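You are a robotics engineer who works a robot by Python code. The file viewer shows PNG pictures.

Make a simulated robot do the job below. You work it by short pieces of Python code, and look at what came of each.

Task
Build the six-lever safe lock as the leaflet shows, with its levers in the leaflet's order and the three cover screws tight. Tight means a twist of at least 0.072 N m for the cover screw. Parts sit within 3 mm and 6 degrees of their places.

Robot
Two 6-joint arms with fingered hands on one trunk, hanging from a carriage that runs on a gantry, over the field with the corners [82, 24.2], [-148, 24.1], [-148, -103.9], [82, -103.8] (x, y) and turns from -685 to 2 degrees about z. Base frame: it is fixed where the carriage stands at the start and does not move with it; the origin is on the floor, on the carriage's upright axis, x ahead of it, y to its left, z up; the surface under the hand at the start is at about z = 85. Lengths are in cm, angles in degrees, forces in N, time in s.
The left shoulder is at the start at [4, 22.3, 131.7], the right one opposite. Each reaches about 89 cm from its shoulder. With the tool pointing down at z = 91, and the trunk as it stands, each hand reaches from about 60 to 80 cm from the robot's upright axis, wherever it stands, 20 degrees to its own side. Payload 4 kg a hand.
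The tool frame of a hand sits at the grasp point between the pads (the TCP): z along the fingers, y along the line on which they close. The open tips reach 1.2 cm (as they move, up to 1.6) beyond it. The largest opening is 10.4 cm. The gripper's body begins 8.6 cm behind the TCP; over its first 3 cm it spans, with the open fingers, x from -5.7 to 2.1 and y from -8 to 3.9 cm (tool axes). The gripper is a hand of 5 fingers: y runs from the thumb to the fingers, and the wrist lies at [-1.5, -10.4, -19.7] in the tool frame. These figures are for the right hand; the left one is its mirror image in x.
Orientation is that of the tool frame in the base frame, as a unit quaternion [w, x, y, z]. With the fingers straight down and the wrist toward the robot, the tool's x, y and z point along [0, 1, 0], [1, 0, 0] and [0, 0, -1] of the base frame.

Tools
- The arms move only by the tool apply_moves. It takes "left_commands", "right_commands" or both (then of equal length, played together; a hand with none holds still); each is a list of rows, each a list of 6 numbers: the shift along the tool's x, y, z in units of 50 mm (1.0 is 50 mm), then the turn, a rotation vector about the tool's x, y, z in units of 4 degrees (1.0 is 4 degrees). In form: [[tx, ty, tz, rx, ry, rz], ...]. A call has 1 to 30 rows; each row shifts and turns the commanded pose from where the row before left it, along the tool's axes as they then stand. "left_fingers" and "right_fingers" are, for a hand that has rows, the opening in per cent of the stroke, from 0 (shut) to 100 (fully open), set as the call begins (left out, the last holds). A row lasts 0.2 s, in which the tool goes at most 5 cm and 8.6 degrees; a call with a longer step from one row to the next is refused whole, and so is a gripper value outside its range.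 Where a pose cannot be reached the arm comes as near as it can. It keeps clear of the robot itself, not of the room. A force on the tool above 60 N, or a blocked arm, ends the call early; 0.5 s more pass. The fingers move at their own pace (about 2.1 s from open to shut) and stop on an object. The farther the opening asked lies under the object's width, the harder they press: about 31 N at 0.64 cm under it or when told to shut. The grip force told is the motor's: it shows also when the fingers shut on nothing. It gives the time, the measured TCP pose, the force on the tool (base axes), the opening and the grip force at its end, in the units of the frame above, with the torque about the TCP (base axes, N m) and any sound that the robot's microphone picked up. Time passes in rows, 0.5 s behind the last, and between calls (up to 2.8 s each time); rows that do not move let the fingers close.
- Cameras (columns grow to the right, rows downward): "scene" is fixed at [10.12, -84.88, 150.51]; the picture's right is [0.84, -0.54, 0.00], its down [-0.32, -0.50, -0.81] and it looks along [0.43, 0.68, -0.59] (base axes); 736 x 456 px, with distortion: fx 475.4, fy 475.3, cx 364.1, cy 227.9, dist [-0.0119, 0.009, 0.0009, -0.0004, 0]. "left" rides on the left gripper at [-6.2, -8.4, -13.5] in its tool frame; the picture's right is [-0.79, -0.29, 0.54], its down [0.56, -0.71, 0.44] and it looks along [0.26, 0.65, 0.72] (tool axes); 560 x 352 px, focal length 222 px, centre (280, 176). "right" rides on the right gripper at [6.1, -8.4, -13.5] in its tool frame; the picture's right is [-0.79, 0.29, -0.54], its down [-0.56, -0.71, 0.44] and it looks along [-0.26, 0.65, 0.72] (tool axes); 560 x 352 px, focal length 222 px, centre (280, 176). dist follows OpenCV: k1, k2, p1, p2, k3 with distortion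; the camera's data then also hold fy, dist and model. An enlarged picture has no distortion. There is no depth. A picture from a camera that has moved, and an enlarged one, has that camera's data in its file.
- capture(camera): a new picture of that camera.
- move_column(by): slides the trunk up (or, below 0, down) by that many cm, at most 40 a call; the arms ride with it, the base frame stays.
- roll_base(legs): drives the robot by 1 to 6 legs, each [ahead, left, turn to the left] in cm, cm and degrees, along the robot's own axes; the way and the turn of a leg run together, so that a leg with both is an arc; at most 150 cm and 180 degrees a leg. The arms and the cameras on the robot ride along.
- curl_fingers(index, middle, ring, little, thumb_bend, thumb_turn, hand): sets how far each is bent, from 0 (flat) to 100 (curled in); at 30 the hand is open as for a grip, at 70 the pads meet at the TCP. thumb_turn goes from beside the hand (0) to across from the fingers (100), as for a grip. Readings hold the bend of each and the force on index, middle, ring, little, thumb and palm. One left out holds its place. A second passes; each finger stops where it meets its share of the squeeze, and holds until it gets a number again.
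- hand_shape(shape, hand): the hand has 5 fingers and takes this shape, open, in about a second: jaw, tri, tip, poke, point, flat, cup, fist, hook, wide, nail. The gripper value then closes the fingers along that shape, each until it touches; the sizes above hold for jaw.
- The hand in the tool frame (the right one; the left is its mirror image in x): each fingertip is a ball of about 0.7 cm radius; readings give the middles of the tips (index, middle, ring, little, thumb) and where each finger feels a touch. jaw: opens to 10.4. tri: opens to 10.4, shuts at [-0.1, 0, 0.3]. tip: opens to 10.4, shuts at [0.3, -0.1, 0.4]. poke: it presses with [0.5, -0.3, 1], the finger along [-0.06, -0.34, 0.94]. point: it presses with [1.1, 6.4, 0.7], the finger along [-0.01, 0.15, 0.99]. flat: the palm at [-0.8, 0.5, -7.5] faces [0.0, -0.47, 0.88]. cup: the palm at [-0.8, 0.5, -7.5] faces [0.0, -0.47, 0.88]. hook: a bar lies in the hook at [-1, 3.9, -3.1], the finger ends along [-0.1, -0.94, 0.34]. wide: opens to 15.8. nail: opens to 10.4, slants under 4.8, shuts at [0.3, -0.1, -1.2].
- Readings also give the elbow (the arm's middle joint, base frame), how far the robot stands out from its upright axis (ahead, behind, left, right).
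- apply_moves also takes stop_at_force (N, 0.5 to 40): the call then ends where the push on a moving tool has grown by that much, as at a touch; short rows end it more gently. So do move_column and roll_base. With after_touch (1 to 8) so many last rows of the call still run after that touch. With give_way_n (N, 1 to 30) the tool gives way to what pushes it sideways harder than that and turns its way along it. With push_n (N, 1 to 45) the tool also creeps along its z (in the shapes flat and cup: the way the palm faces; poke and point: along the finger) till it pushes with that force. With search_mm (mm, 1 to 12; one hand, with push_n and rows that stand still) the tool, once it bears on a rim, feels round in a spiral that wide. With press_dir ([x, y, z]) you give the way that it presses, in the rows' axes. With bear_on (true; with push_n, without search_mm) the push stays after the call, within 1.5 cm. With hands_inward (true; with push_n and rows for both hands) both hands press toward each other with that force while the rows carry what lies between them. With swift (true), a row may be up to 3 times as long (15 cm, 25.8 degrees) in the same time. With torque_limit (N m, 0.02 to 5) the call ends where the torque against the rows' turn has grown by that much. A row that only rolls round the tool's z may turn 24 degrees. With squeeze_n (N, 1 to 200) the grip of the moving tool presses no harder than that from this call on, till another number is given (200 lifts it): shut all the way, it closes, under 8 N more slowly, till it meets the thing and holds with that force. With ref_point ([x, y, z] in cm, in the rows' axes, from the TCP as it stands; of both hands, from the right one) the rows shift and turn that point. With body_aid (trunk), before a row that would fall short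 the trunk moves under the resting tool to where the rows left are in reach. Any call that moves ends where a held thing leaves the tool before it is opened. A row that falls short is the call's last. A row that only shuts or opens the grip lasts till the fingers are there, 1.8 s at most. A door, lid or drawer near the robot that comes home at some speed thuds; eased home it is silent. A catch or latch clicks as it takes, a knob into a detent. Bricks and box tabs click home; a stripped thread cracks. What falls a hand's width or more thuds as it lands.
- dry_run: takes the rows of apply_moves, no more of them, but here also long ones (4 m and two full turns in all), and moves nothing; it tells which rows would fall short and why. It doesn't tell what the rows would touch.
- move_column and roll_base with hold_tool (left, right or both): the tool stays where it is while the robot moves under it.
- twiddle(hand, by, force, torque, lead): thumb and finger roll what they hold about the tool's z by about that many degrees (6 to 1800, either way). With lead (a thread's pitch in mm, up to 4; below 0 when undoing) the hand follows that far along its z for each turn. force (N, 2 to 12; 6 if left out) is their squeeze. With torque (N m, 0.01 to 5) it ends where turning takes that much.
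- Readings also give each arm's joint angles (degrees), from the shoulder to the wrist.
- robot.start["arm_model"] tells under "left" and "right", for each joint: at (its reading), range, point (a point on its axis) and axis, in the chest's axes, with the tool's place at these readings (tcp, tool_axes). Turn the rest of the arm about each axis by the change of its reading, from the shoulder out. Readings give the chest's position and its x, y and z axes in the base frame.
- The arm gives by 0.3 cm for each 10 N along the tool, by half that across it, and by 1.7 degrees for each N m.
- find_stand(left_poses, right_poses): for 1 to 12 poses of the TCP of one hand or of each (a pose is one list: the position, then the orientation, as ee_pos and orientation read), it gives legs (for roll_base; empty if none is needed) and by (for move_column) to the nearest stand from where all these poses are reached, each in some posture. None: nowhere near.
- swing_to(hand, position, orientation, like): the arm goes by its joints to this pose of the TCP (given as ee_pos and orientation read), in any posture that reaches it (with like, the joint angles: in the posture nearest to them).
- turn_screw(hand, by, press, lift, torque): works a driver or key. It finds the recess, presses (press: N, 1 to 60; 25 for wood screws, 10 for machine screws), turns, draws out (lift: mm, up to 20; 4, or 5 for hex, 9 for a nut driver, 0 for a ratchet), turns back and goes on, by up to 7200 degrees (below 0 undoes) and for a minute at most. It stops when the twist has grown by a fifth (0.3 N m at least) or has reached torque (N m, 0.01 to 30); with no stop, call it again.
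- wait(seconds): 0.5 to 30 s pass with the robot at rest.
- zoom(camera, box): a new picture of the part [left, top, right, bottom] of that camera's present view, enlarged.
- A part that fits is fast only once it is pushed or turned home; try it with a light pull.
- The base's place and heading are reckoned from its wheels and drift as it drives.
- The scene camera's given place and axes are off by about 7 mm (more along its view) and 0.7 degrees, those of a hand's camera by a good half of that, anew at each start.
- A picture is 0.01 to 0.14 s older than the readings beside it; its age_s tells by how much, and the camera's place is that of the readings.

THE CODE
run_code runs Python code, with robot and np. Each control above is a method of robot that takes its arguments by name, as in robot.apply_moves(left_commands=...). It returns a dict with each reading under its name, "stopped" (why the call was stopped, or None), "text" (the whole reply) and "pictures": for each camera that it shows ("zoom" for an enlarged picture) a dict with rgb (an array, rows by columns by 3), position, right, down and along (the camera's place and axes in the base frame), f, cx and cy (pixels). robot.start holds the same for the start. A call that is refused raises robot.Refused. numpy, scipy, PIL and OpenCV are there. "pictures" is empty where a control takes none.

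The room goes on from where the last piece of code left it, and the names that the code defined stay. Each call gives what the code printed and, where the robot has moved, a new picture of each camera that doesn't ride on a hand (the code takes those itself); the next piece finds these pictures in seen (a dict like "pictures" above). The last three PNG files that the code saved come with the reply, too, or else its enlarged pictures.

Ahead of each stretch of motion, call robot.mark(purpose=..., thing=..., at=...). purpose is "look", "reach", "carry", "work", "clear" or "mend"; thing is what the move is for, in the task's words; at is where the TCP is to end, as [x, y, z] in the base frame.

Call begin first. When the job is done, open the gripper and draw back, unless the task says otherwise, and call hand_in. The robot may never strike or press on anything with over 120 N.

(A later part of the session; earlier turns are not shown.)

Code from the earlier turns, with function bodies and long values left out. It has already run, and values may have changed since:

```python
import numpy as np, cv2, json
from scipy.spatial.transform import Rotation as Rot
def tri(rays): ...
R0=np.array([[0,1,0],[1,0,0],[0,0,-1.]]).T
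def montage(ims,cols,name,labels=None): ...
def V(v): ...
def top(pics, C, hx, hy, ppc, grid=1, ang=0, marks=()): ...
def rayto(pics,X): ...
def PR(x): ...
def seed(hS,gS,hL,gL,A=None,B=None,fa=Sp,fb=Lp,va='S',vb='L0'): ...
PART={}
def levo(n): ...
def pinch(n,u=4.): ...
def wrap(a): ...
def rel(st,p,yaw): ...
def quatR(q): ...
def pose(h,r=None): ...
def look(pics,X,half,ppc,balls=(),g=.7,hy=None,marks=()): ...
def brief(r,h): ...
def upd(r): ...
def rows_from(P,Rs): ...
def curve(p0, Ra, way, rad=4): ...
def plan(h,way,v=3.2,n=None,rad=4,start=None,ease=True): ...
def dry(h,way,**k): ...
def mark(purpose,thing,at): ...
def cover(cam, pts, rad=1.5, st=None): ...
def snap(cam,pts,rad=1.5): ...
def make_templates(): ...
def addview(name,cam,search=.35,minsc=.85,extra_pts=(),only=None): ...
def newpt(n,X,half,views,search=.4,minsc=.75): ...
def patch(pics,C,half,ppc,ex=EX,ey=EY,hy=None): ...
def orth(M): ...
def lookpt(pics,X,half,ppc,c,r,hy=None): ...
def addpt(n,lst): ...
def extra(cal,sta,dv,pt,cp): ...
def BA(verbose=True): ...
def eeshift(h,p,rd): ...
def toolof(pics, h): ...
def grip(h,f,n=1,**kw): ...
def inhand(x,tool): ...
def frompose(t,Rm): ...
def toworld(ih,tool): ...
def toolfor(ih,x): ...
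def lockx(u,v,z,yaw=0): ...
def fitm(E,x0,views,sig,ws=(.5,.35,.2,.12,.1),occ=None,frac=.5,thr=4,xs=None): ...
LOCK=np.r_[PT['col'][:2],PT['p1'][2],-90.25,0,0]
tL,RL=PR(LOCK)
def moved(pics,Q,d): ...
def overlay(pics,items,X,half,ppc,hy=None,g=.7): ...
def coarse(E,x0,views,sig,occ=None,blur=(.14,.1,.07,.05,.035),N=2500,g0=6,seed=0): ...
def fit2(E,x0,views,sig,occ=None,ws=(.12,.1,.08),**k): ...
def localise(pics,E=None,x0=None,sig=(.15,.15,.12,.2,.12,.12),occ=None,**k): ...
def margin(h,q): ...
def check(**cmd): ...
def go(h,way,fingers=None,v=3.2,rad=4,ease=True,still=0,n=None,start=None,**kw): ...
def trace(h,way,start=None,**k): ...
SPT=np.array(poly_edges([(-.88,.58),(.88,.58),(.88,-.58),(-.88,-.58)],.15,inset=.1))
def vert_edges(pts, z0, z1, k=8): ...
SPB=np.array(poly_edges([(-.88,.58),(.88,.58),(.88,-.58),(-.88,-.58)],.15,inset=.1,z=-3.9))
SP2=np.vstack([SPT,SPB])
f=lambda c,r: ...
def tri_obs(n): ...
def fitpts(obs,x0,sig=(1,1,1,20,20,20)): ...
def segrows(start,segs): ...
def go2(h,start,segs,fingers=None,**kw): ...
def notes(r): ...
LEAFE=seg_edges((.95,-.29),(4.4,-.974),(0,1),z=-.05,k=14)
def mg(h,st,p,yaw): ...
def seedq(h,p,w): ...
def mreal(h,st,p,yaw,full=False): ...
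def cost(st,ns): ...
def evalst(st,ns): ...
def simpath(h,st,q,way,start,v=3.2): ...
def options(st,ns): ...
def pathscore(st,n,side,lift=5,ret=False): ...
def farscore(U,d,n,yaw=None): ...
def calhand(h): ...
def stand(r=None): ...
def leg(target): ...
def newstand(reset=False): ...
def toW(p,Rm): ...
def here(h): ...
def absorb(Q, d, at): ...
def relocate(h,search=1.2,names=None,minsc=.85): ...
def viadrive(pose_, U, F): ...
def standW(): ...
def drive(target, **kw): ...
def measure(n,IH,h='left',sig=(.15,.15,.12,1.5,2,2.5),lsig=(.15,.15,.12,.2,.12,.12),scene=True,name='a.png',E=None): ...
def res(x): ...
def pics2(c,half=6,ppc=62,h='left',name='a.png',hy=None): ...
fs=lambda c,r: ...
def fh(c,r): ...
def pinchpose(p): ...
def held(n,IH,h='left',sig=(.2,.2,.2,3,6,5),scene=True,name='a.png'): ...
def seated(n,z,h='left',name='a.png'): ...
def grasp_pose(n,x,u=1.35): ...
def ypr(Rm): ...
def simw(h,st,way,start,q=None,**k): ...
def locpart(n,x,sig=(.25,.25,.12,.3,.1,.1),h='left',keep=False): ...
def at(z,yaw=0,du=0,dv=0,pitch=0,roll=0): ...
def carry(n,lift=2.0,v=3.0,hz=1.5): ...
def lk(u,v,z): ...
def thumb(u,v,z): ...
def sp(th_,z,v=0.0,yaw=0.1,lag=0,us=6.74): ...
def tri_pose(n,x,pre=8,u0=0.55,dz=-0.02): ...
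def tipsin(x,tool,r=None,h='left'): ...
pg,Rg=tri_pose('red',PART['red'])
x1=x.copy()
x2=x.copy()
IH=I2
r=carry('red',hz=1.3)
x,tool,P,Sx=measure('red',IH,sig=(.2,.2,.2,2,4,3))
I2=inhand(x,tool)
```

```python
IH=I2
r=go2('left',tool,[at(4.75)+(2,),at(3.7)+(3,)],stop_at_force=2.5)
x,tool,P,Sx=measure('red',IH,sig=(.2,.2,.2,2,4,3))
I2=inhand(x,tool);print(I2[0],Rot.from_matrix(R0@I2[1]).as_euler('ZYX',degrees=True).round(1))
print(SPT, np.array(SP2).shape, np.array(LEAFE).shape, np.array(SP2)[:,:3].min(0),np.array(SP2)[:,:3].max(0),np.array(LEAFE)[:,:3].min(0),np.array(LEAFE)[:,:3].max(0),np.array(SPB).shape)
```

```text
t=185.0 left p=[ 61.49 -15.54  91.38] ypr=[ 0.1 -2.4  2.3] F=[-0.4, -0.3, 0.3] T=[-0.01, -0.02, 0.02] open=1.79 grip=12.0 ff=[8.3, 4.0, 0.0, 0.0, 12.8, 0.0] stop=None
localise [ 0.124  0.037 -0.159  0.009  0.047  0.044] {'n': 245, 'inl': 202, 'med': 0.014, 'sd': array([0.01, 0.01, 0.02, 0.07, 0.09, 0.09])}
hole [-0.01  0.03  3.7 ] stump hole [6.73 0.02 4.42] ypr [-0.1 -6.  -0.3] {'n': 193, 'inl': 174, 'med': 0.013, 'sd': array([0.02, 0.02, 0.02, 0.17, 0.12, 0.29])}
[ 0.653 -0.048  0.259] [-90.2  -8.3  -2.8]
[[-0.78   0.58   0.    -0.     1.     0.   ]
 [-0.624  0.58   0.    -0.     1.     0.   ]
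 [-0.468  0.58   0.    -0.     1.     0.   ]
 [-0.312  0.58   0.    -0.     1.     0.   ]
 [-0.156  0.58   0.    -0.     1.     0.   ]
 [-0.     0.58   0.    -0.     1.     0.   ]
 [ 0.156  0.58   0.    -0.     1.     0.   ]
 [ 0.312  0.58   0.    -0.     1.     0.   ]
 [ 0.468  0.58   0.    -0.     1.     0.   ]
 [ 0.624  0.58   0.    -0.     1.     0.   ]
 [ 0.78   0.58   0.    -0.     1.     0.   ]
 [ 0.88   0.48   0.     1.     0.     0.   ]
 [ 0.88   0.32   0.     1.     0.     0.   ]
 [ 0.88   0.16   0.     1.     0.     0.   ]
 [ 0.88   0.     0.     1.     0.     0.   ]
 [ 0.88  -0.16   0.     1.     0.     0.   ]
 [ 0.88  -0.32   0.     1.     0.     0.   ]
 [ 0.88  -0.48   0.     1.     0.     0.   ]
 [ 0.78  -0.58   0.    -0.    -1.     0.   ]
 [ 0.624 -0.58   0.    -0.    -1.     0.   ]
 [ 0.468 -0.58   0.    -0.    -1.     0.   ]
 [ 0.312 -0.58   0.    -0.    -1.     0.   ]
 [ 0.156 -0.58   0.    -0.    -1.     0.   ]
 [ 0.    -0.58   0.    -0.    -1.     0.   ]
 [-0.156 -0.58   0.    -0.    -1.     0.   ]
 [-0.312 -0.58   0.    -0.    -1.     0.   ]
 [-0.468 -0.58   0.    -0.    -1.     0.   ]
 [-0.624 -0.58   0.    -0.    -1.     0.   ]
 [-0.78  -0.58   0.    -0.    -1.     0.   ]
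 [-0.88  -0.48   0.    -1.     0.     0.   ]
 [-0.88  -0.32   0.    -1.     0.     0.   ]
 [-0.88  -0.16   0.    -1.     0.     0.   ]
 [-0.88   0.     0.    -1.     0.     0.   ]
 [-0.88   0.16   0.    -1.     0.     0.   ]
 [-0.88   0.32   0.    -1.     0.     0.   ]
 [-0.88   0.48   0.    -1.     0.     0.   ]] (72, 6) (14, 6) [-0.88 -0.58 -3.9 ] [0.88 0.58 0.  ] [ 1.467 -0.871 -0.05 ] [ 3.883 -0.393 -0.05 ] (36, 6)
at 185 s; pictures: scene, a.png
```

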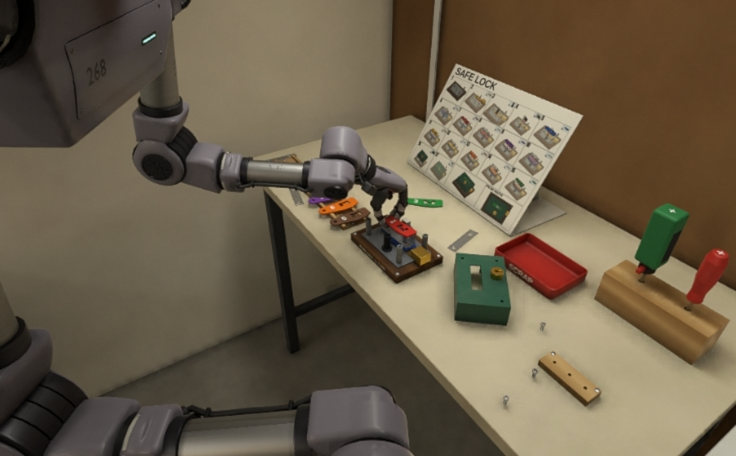

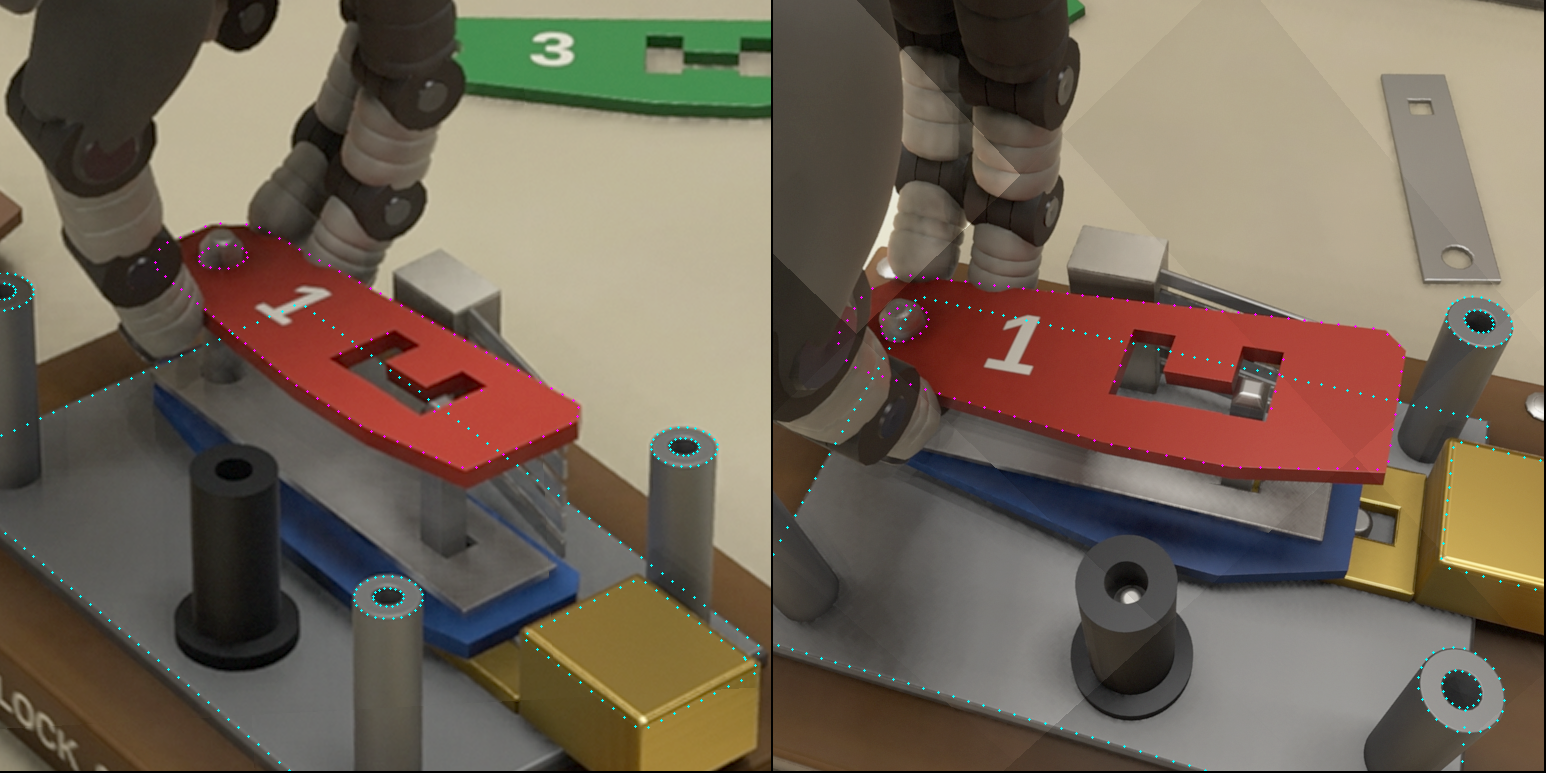

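```python
t,Rm=PR(x)
ims=[top(P,lk(6.7,0,4.06),1.6,1.6,200,grid=.5,ang=LOCK[3]+90),top(P,t+Rm@[6.77,0,0],1.6,1.6,200,grid=.5,ang=LOCK[3]+90)]
montage(ims,2,'a.png')
print(((P[0]['position']-tL)@RL).round(2))
```

```text
[ 7.5  -8.94 16.85]
at 185 s; pictures: a.png
```

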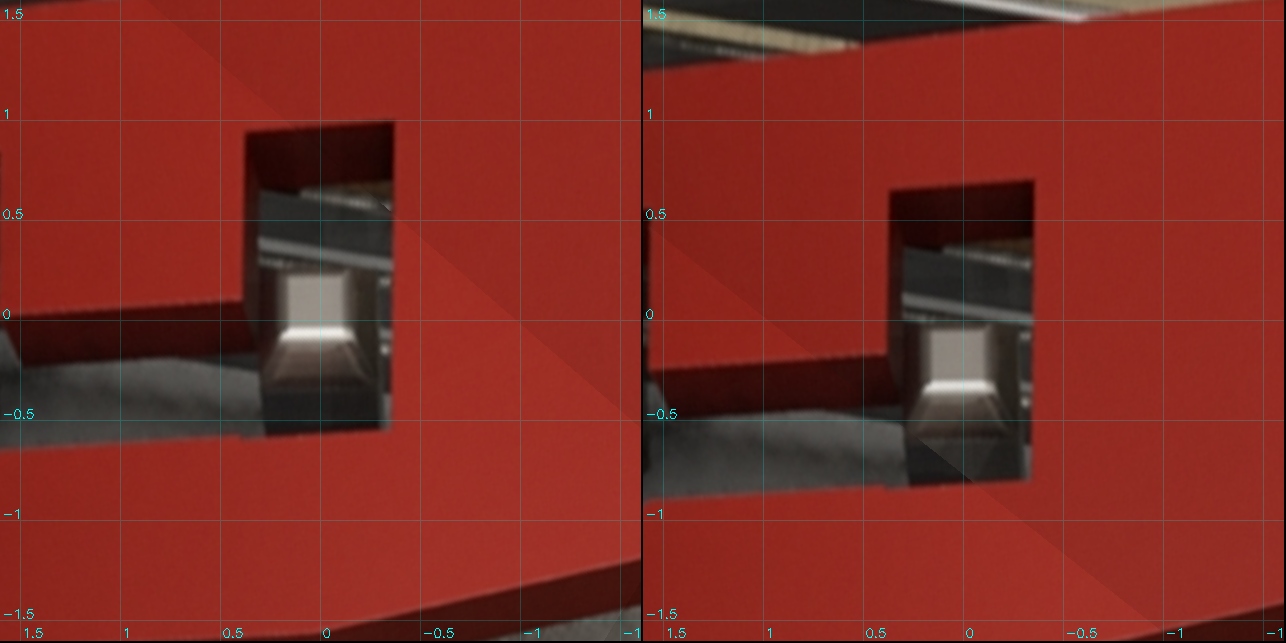

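```python
IH=I2
r=go2('left',tool,[at(3.7,du=-0.04,dv=0.01,yaw=0.3,pitch=-6)+(2,),at(3.7,du=-0.04,dv=0.01,yaw=0.3,pitch=-3)+(2,)],stop_at_force=2.5)
x,tool,P,Sx=measure('red',IH,sig=(.2,.2,.2,2,4,3))
I2=inhand(x,tool);print(I2[0],Rot.from_matrix(R0@I2[1]).as_euler('ZYX',degrees=True).round(1))
```

```text
t=186.2 left p=[ 61.55 -15.69  91.17] ypr=[ 0.4 -2.9  5.1] F=[-0.7, -0.9, -0.1] T=[0.03, 0.02, 0.0] open=1.79 grip=12.3 ff=[8.3, 3.6, 0.1, 0.1, 12.5, 0.0] stop=None
localise [ 0.174  0.118 -0.111  0.011  0.027  0.02 ] {'n': 244, 'inl': 199, 'med': 0.013, 'sd': array([0.01, 0.01, 0.02, 0.07, 0.09, 0.09])}
hole [-0.   -0.    3.56] stump hole [6.72 0.03 4.39] ypr [ 0.2 -7.1 -1.9] {'n': 195, 'inl': 167, 'med': 0.012, 'sd': array([0.02, 0.02, 0.02, 0.18, 0.13, 0.26])}
[ 0.61  -0.063  0.339] [-90.1 -12.2  -4.8]
at 186 s; pictures: scene, a.png
```

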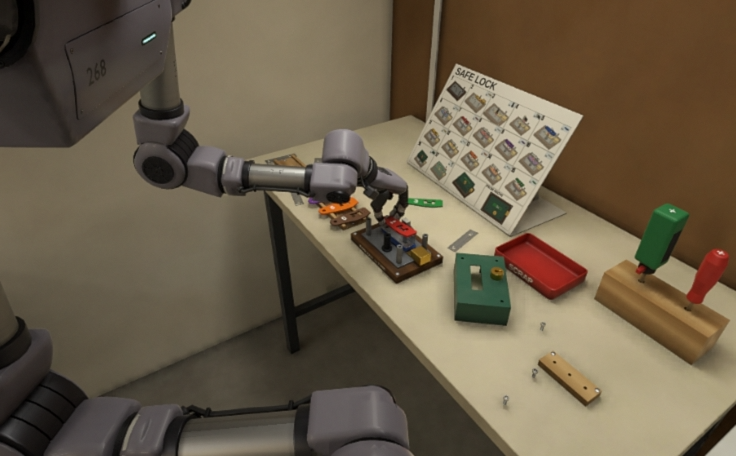

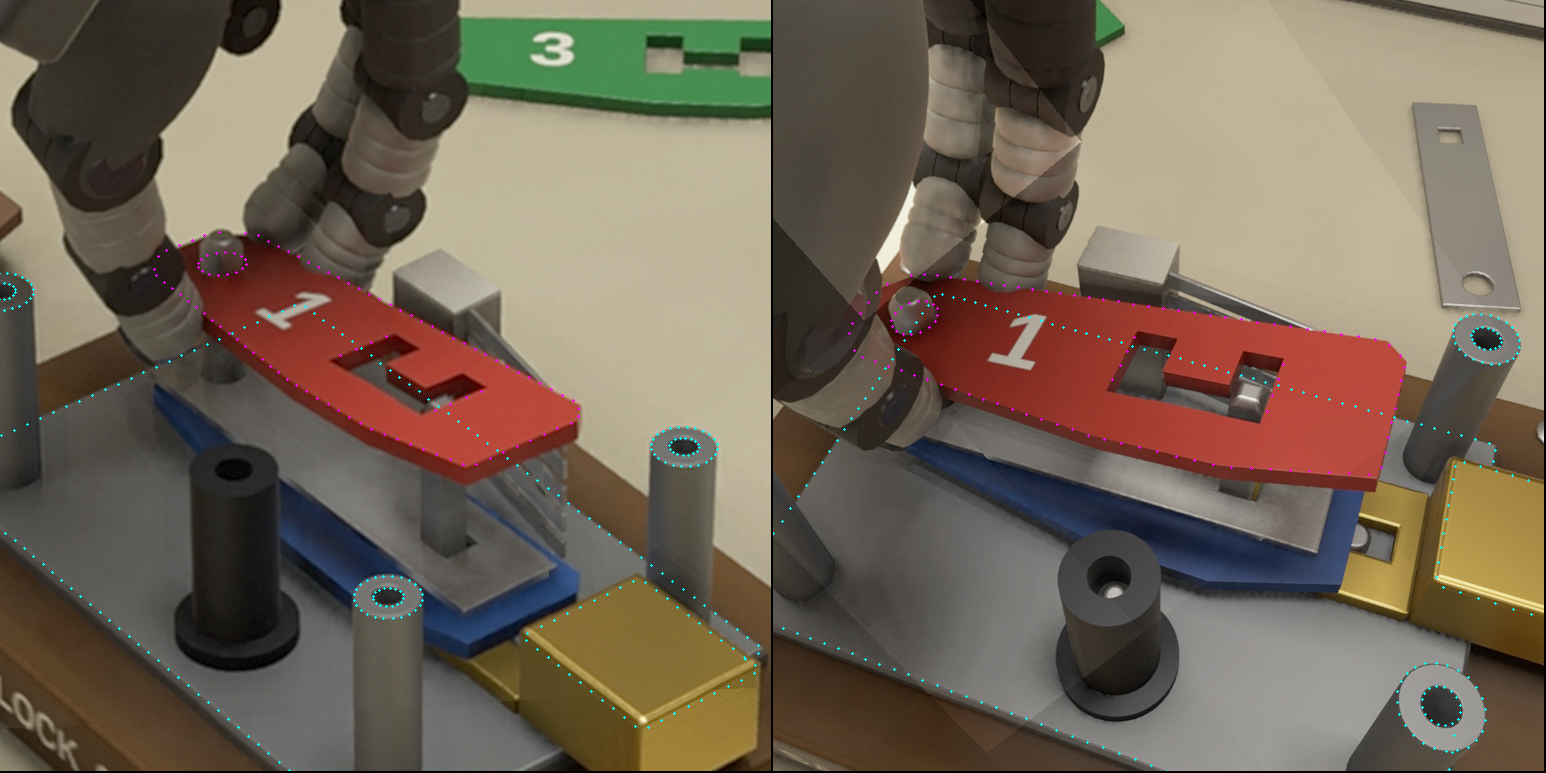

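```python
IH=I2
r=go2('left',tool,[at(4.1,du=-0.02,dv=0.01,yaw=0.3,pitch=-3)+(2,),at(4.1,du=-0.12,dv=0.01,yaw=0.3,pitch=-2)+(3,)],stop_at_force=2.5)
x,tool,P,Sx=measure('red',IH,sig=(.2,.2,.2,2,4,3))
I2=inhand(x,tool);print(I2[0],Rot.from_matrix(R0@I2[1]).as_euler('ZYX',degrees=True).round(1))
```

```text
t=187.7 left p=[ 61.51 -15.64  91.65] ypr=[ 0.2 -5.1  9.7] F=[-1.7, -2.2, -0.5] T=[-0.02, 0.01, -0.01] open=1.68 grip=12.0 ff=[8.5, 3.2, 0.0, 0.0, 12.4, 0.1] stop=stopped in row 4 (left hand): the force on the tool changed by as much as was asked; the commanded pose now lies on the row's line, as far along as the tool got
stopped in row 4 (left hand): the force on the tool changed by as much as was asked; the commanded pose now lies on the row's line, as far along as the tool got
localise [ 0.037 -0.103 -0.07  -0.016 -0.008  0.072] {'n': 241, 'inl': 204, 'med': 0.014, 'sd': array([0.01, 0.01, 0.01, 0.07, 0.09, 0.09])}
hole [-0.01  0.01  3.87] stump hole [6.68 0.06 4.94] ypr [ 0.4 -9.1 -3.3] {'n': 194, 'inl': 168, 'med': 0.015, 'sd': array([0.02, 0.02, 0.02, 0.18, 0.11, 0.23])}
[ 0.537 -0.028  0.517] [-89.2 -18.7  -8.5]
at 188 s; pictures: scene, a.png
```

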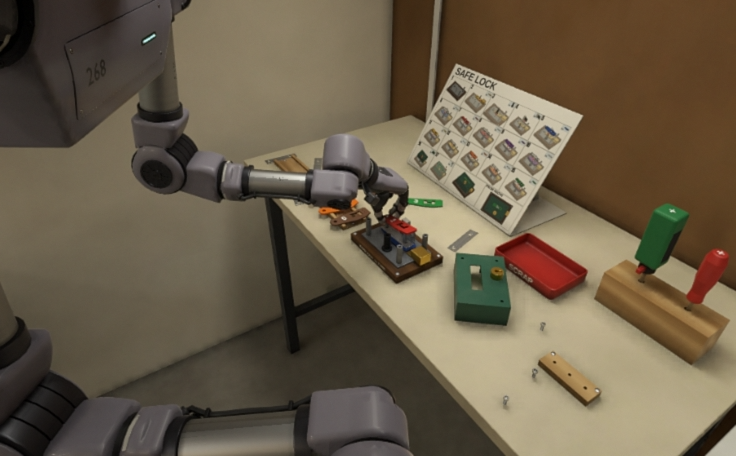

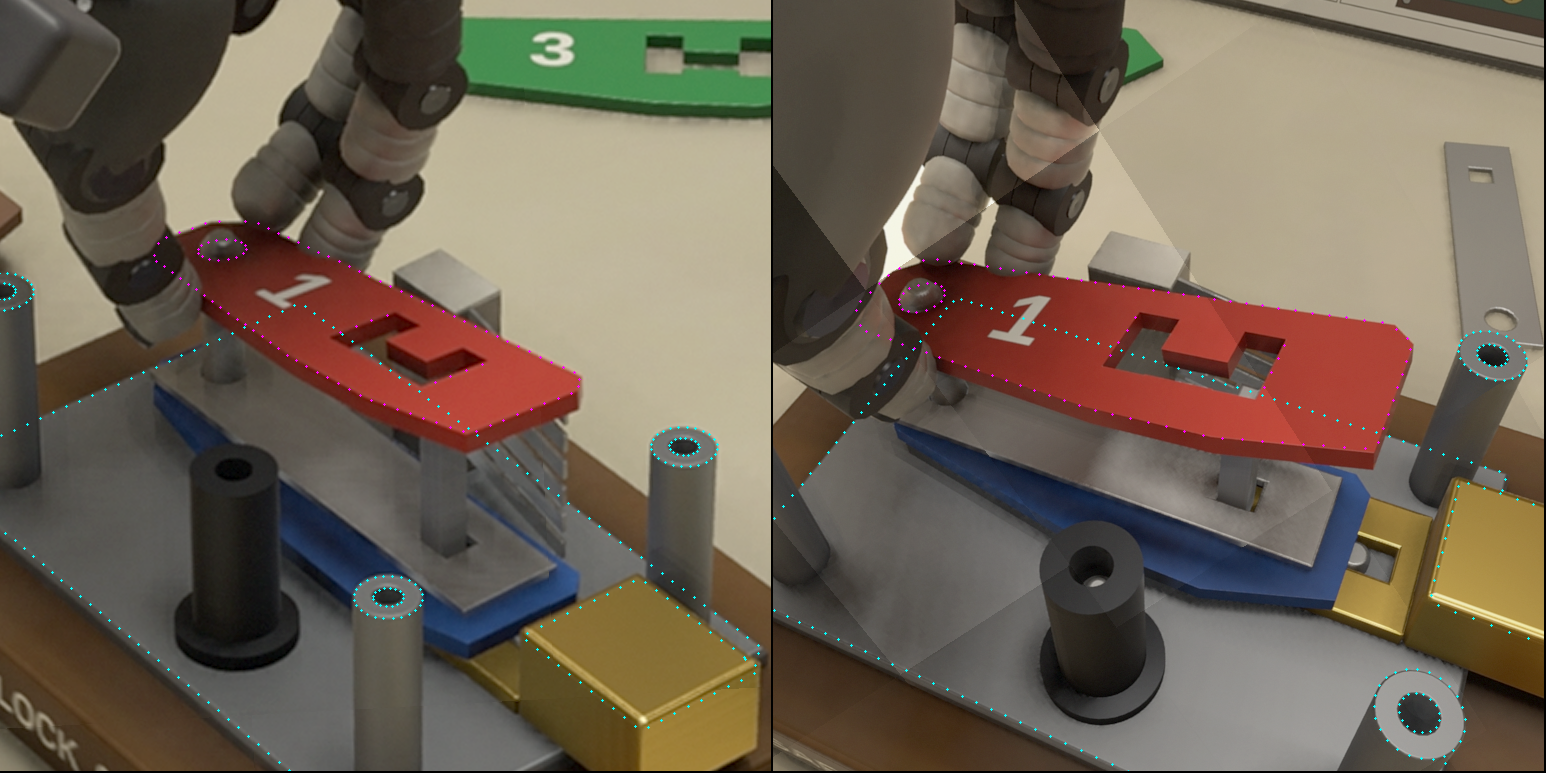

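```python
tipsin(x,tool);print(r['left_touch'],r['left_fingertips'])
t,Rm=PR(x)
montage([look(v,t+Rm@[0.3,0,0],2.4,150) for v in (Sx,P)],2,'a.png')
X,e=tri([rayto(Sx,lk(-.04,.02,4.15)),rayto(P,lk(-.04,.02,4.15))])
montage([top(v,lk(0,0,4.15),.8,.8,400,grid=.2,ang=LOCK[3]+90) for v in (Sx,P)],2,'b.png')
```

```text
tips in part [[1.21, 1.71, -0.16], [-0.4, 1.36, 0.52], [0.55, -1.91, -0.24]]
[[-0.74, 1.2, 0.44], [0.85, 1.21, 1.02], None, None, [-0.11, -1.3, 0.24]] [[-0.72, 1.66, 0.52], [1.04, 1.39, 0.35], [2.75, -0.39, -6.58], [4.31, -0.67, -7.13], [0.0, -1.95, 0.3]]
at 188 s; pictures: a.png, b.png
```

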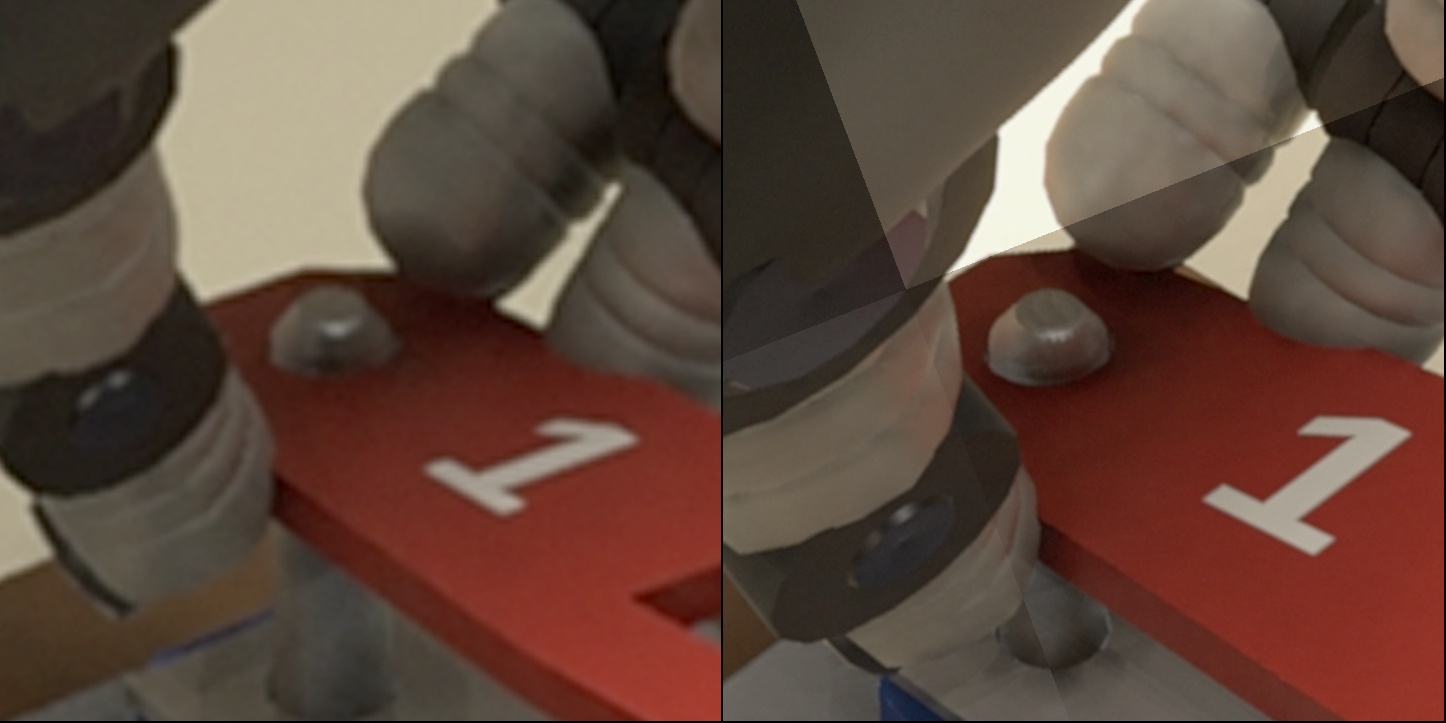

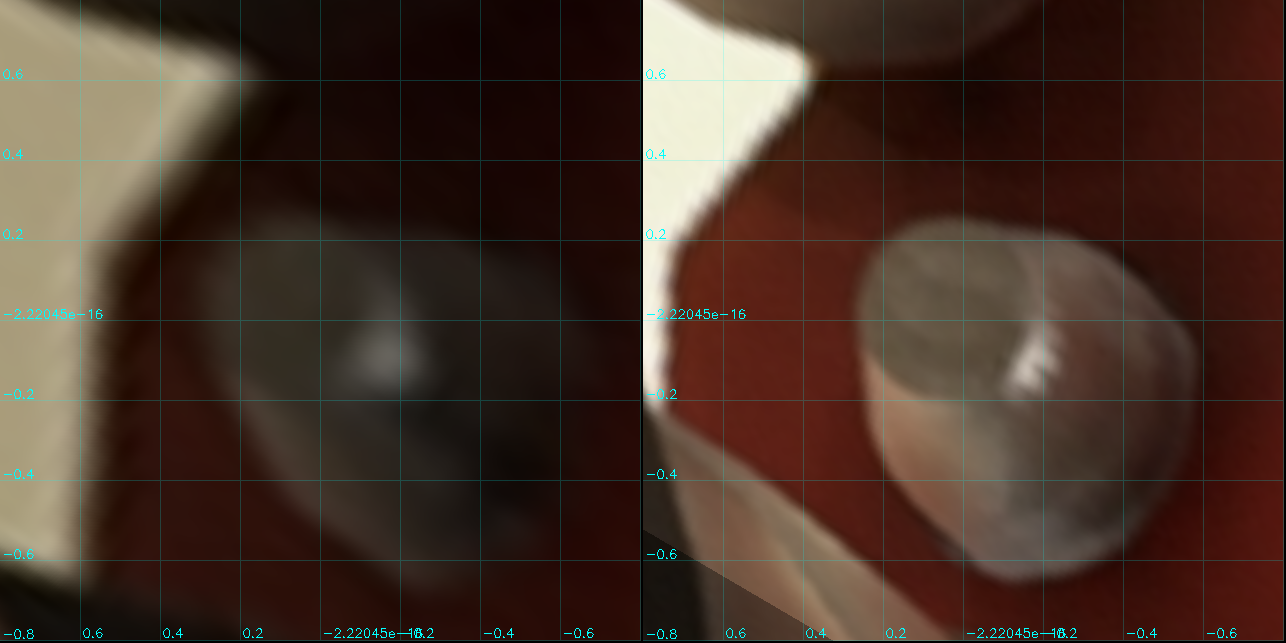

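```python
IH=I2
segs=[at(3.85,du=0.1,dv=-0.07,yaw=0.4,pitch=-7,roll=-2.5)+(1,),at(3.8,du=0.08,dv=-0.06,yaw=0.4,pitch=0.5,roll=0)+(4,)]
print(simw('left',standW(),[s[:2] for s in segs],tool))
r=go2('left',tool,segs)
x,tool,P,Sx=measure('red',IH,sig=(.2,.2,.3,2,6,5))
I2=inhand(x,tool);print(I2[0],Rot.from_matrix(R0@I2[1]).as_euler('ZYX',degrees=True).round(1));tipsin(x,tool)
```

```text
(array([-14.,  -4.,  96., -50., -59.,  45.]), np.float64(6.1), 59, 7)
t=188.9 left p=[ 61.44 -15.64  91.62] ypr=[-0.3 -8.  19.3] F=[-3.1, -1.8, 1.1] T=[0.0, 0.03, 0.05] open=1.73 grip=11.9 ff=[9.4, 1.4, 0.1, 0.0, 13.8, 0.0] stop=None
localise [ 0.036 -0.076 -0.102  0.077 -0.007  0.032] {'n': 255, 'inl': 220, 'med': 0.011, 'sd': array([0.01, 0.01, 0.01, 0.08, 0.07, 0.08])}
hole [0.   0.01 3.88] stump hole [ 6.75 -0.04  4.42] ypr [-0.5 -4.6 -0. ] {'n': 190, 'inl': 165, 'med': 0.017, 'sd': array([0.03, 0.02, 0.02, 0.2 , 0.12, 0.27])}
[ 0.597 -0.053  0.503] [-89.8 -23.7  -8.2]
tips in part [[1.13, 1.68, -0.32], [-0.34, 1.39, 0.52], [0.62, -1.87, -0.32]]
at 189 s; pictures: scene, a.png
```

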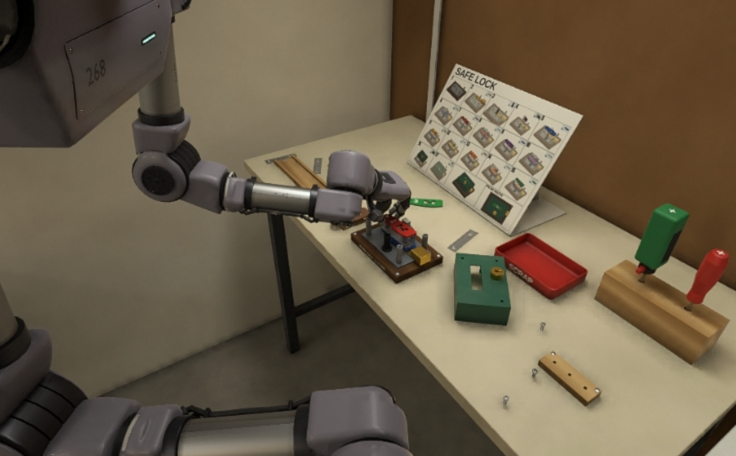

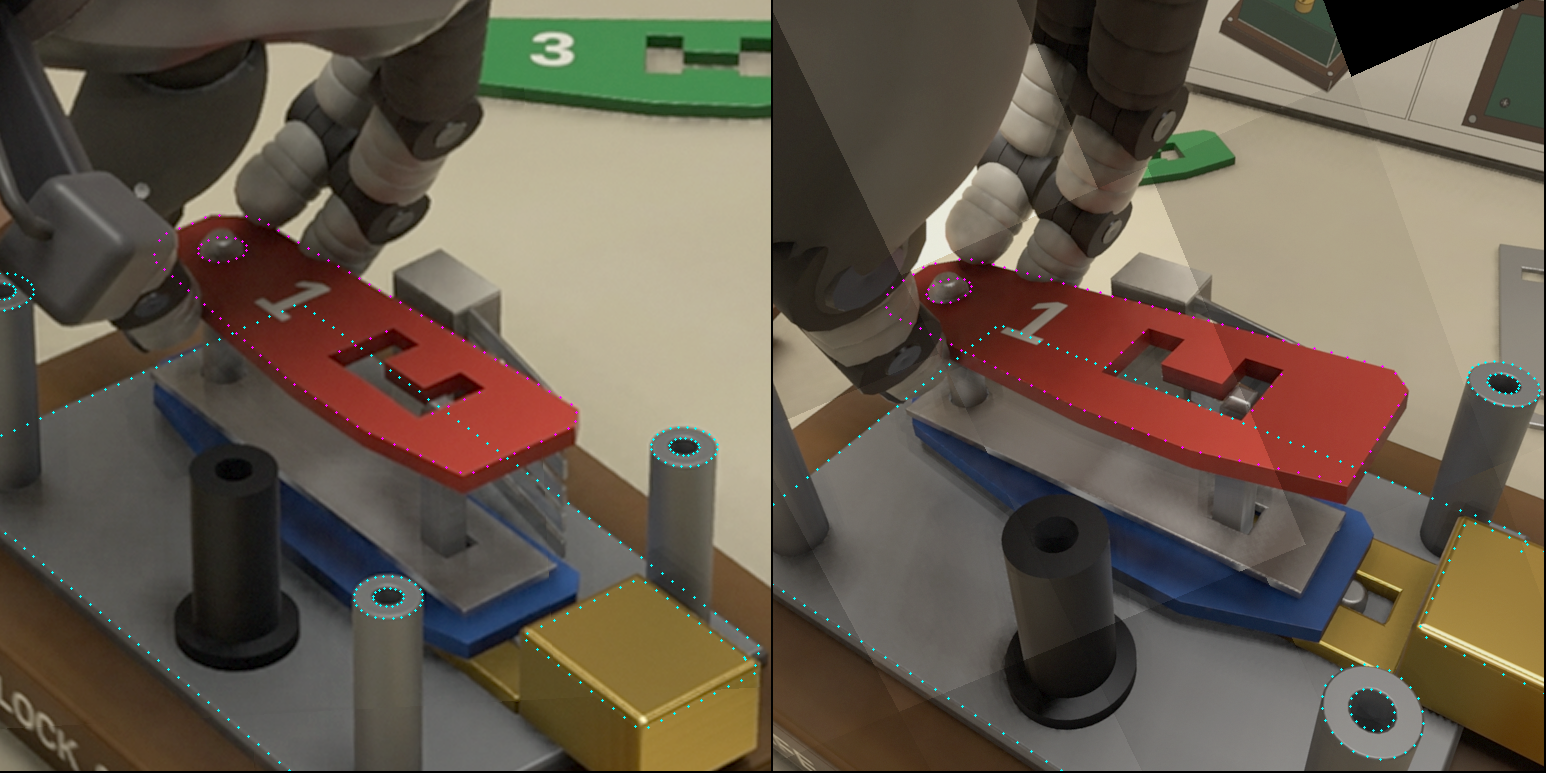

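```python
IH=I2
segs=[at(3.95,du=0.08,dv=-0.16,yaw=0.3,pitch=-4,roll=0)+(1,),at(4.55,du=0.03,dv=-0.16,yaw=0.3,pitch=1.5,roll=0)+(3,)]
print(simw('left',standW(),[s[:2] for s in segs],tool))
r=go2('left',tool,segs)
x,tool,P,Sx=measure('red',IH,sig=(.2,.2,.3,2,6,5))
I2=inhand(x,tool);print(I2[0],Rot.from_matrix(R0@I2[1]).as_euler('ZYX',degrees=True).round(1));tipsin(x,tool)
```

```text
(array([-12.,  -6.,  94., -56., -62.,  44.]), np.float64(4.1), 62, 6)
t=189.9 left p=[ 61.4  -15.67  92.06] ypr=[-0.6 -8.4 25.4] F=[0.2, -1.4, 0.2] T=[0.0, -0.02, 0.0] open=1.66 grip=11.8 ff=[10.4, 2.2, 0.1, 0.0, 11.7, 0.0] stop=None
localise [ 0.027 -0.074 -0.224 -0.015  0.074  0.028] {'n': 244, 'inl': 214, 'med': 0.01, 'sd': array([0.01, 0.01, 0.01, 0.08, 0.07, 0.08])}
hole [-0.03  0.02  4.39] stump hole [6.74 0.06 4.26] ypr [ 0.4  1.1 -0. ] {'n': 192, 'inl': 170, 'med': 0.016, 'sd': array([0.02, 0.03, 0.02, 0.2 , 0.15, 0.28])}
[ 0.522 -0.007  0.608] [-89.5 -24.2  -8.6]
tips in part [[1.11, 1.62, -0.21], [-0.36, 1.32, 0.65], [0.69, -1.87, -0.25]]
at 190 s; pictures: scene, a.png
```

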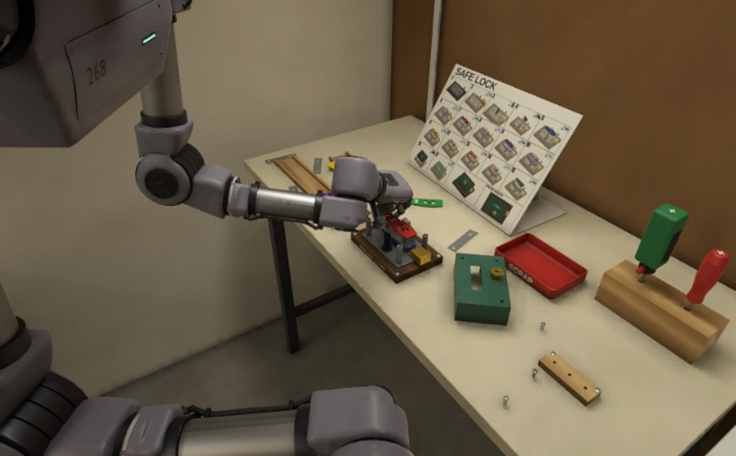

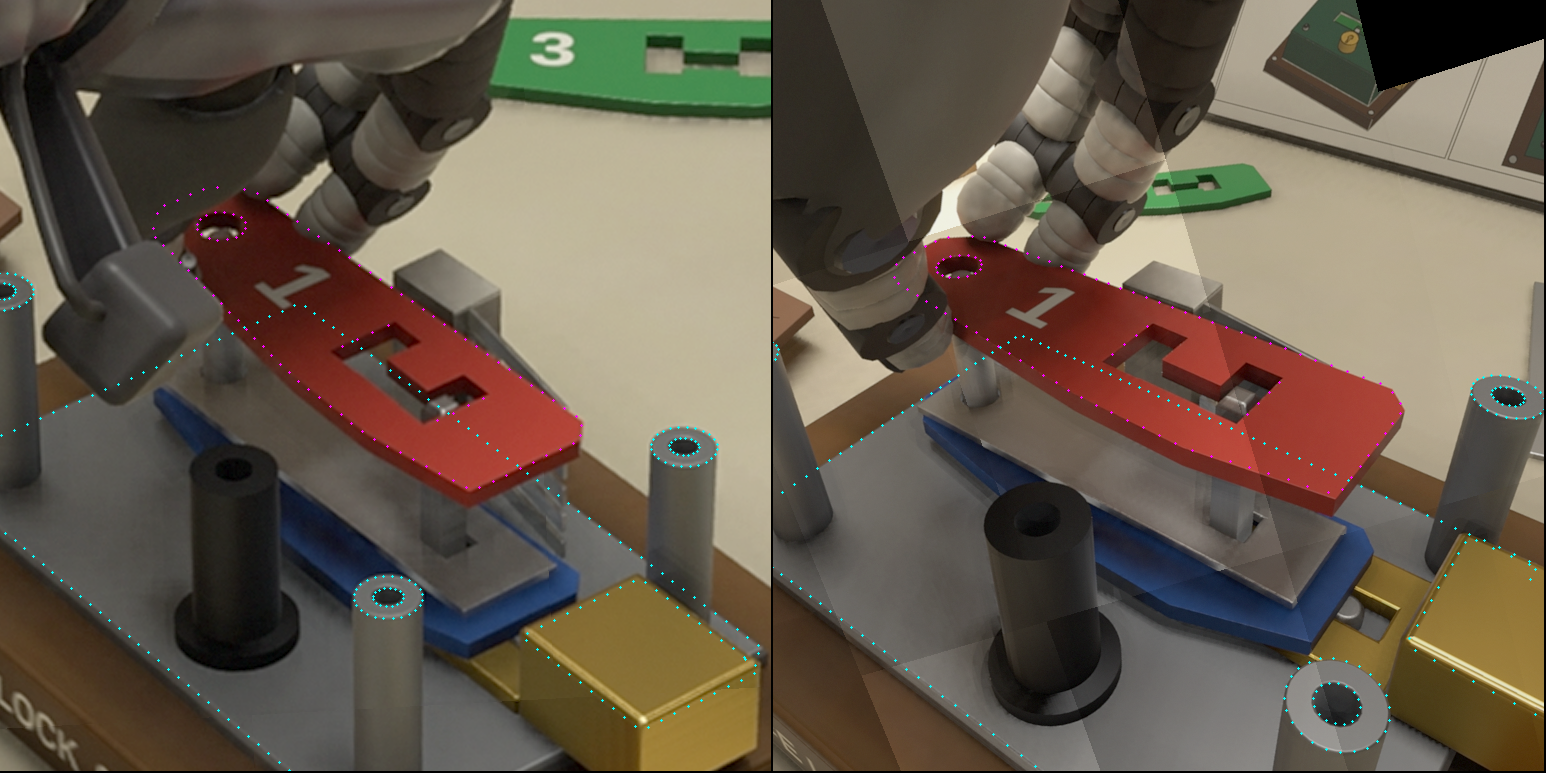

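```python
IH=I2
segs=[at(4.2,du=0.13,dv=-0.02,yaw=0.3,pitch=1.5)+(2,),at(3.2,du=0.15,dv=-0.02,yaw=0.3,pitch=0.5)+(3,)]
print(simw('left',standW(),[s[:2] for s in segs],tool))
r=go2('left',tool,segs,stop_at_force=4.5)
x,tool,P,Sx=measure('red',IH,sig=(.2,.2,.3,2,6,5))
I2=inhand(x,tool);print(I2[0],Rot.from_matrix(R0@I2[1]).as_euler('ZYX',degrees=True).round(1));tipsin(x,tool)
```

```text
(array([-12.,  -6.,  91., -56., -60.,  46.]), np.float64(4.5), 60, 2)
t=191.9 left p=[ 61.4  -15.81  90.93] ypr=[-0.6 -8.1 25. ] F=[1.2, 0.4, -0.8] T=[-0.03, 0.0, 0.01] open=1.65 grip=11.9 ff=[10.8, 2.4, 0.0, 0.0, 11.2, 0.0] stop=None
localise [ 0.057 -0.015 -0.082  0.005 -0.055  0.033] {'n': 242, 'inl': 200, 'med': 0.012, 'sd': array([0.01, 0.01, 0.01, 0.08, 0.06, 0.08])}
hole [ 0.06 -0.06  3.26] stump hole [ 6.83 -0.05  3.2 ] ypr [ 0.1  0.5 -0.5] {'n': 192, 'inl': 172, 'med': 0.017, 'sd': array([0.03, 0.03, 0.02, 0.21, 0.15, 0.28])}
[0.562 0.004 0.605] [-89.7 -24.5  -8.7]
tips in part [[1.18, 1.77, -0.18], [-0.24, 1.38, 0.55], [0.64, -1.68, -0.22]]
at 192 s; pictures: scene, a.png
```

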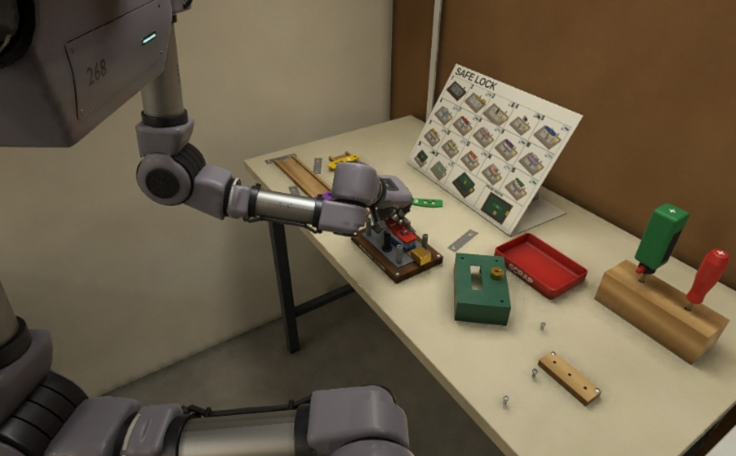

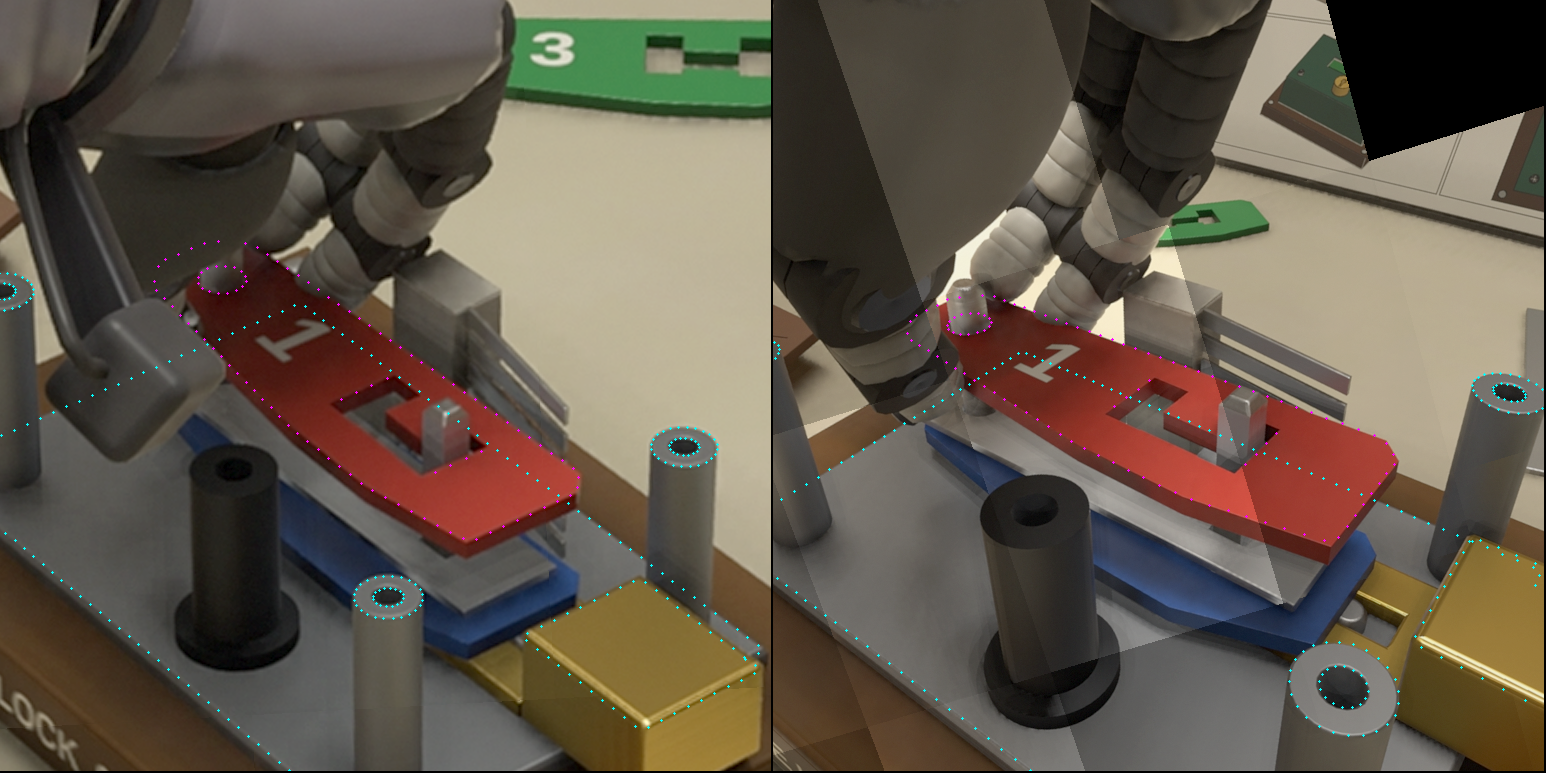

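```python
IH=I2;PIV=np.array([0.02,-0.01])
segs=[at(3.05,dv=0.03,yaw=0.3,pitch=-3)+(2,),at(2.7,dv=0.03,yaw=0.3,pitch=-4.5)+(2,)]
r=go2('left',tool,segs,stop_at_force=2.5)
mark('clear','red lever 1',segs[-1][0])
r=grip('left',33)
xs,tool=seated('red',1.47)
```

```text
t=193.2 left p=[ 61.45 -15.81  90.34] ypr=[ 0.3 -8.7 20.1] F=[0.5, 1.2, -0.4] T=[-0.02, -0.02, 0.01] open=1.65 grip=12.0 ff=[10.9, 2.6, 0.1, 0.0, 11.7, 0.0] stop=None
t=194.9 left p=[ 61.47 -15.84  90.35] ypr=[ 0.2 -8.8 20.2] F=[0.4, 0.8, -0.6] T=[-0.02, -0.01, 0.02] open=3.63 grip=0.1 ff=[0.7, 0.0, 0.0, 0.0, 0.1, 0.0] stop=None
tips [[-0.76, 2.6, 0.31], [1.02, 2.4, 0.33], [2.61, -0.7, -5.6], [4.13, -0.93, -6.14], [0.01, -2.52, 0.33]]
localise [-0.085 -0.048 -0.089 -0.05   0.055  0.051] {'n': 266, 'inl': 219, 'med': 0.014, 'sd': array([0.01, 0.01, 0.01, 0.07, 0.06, 0.07])}
want z 1.47 hole [-0.   -0.04  1.49] stump hole [ 6.77 -0.14  1.44] ypr [-0.9  0.4 -0.1] {'n': 180, 'inl': 160, 'med': 0.018, 'sd': array([0.02, 0.02, 0.03, 0.19, 0.16, 0.34])}
at 195 s; pictures: scene, a.png
```

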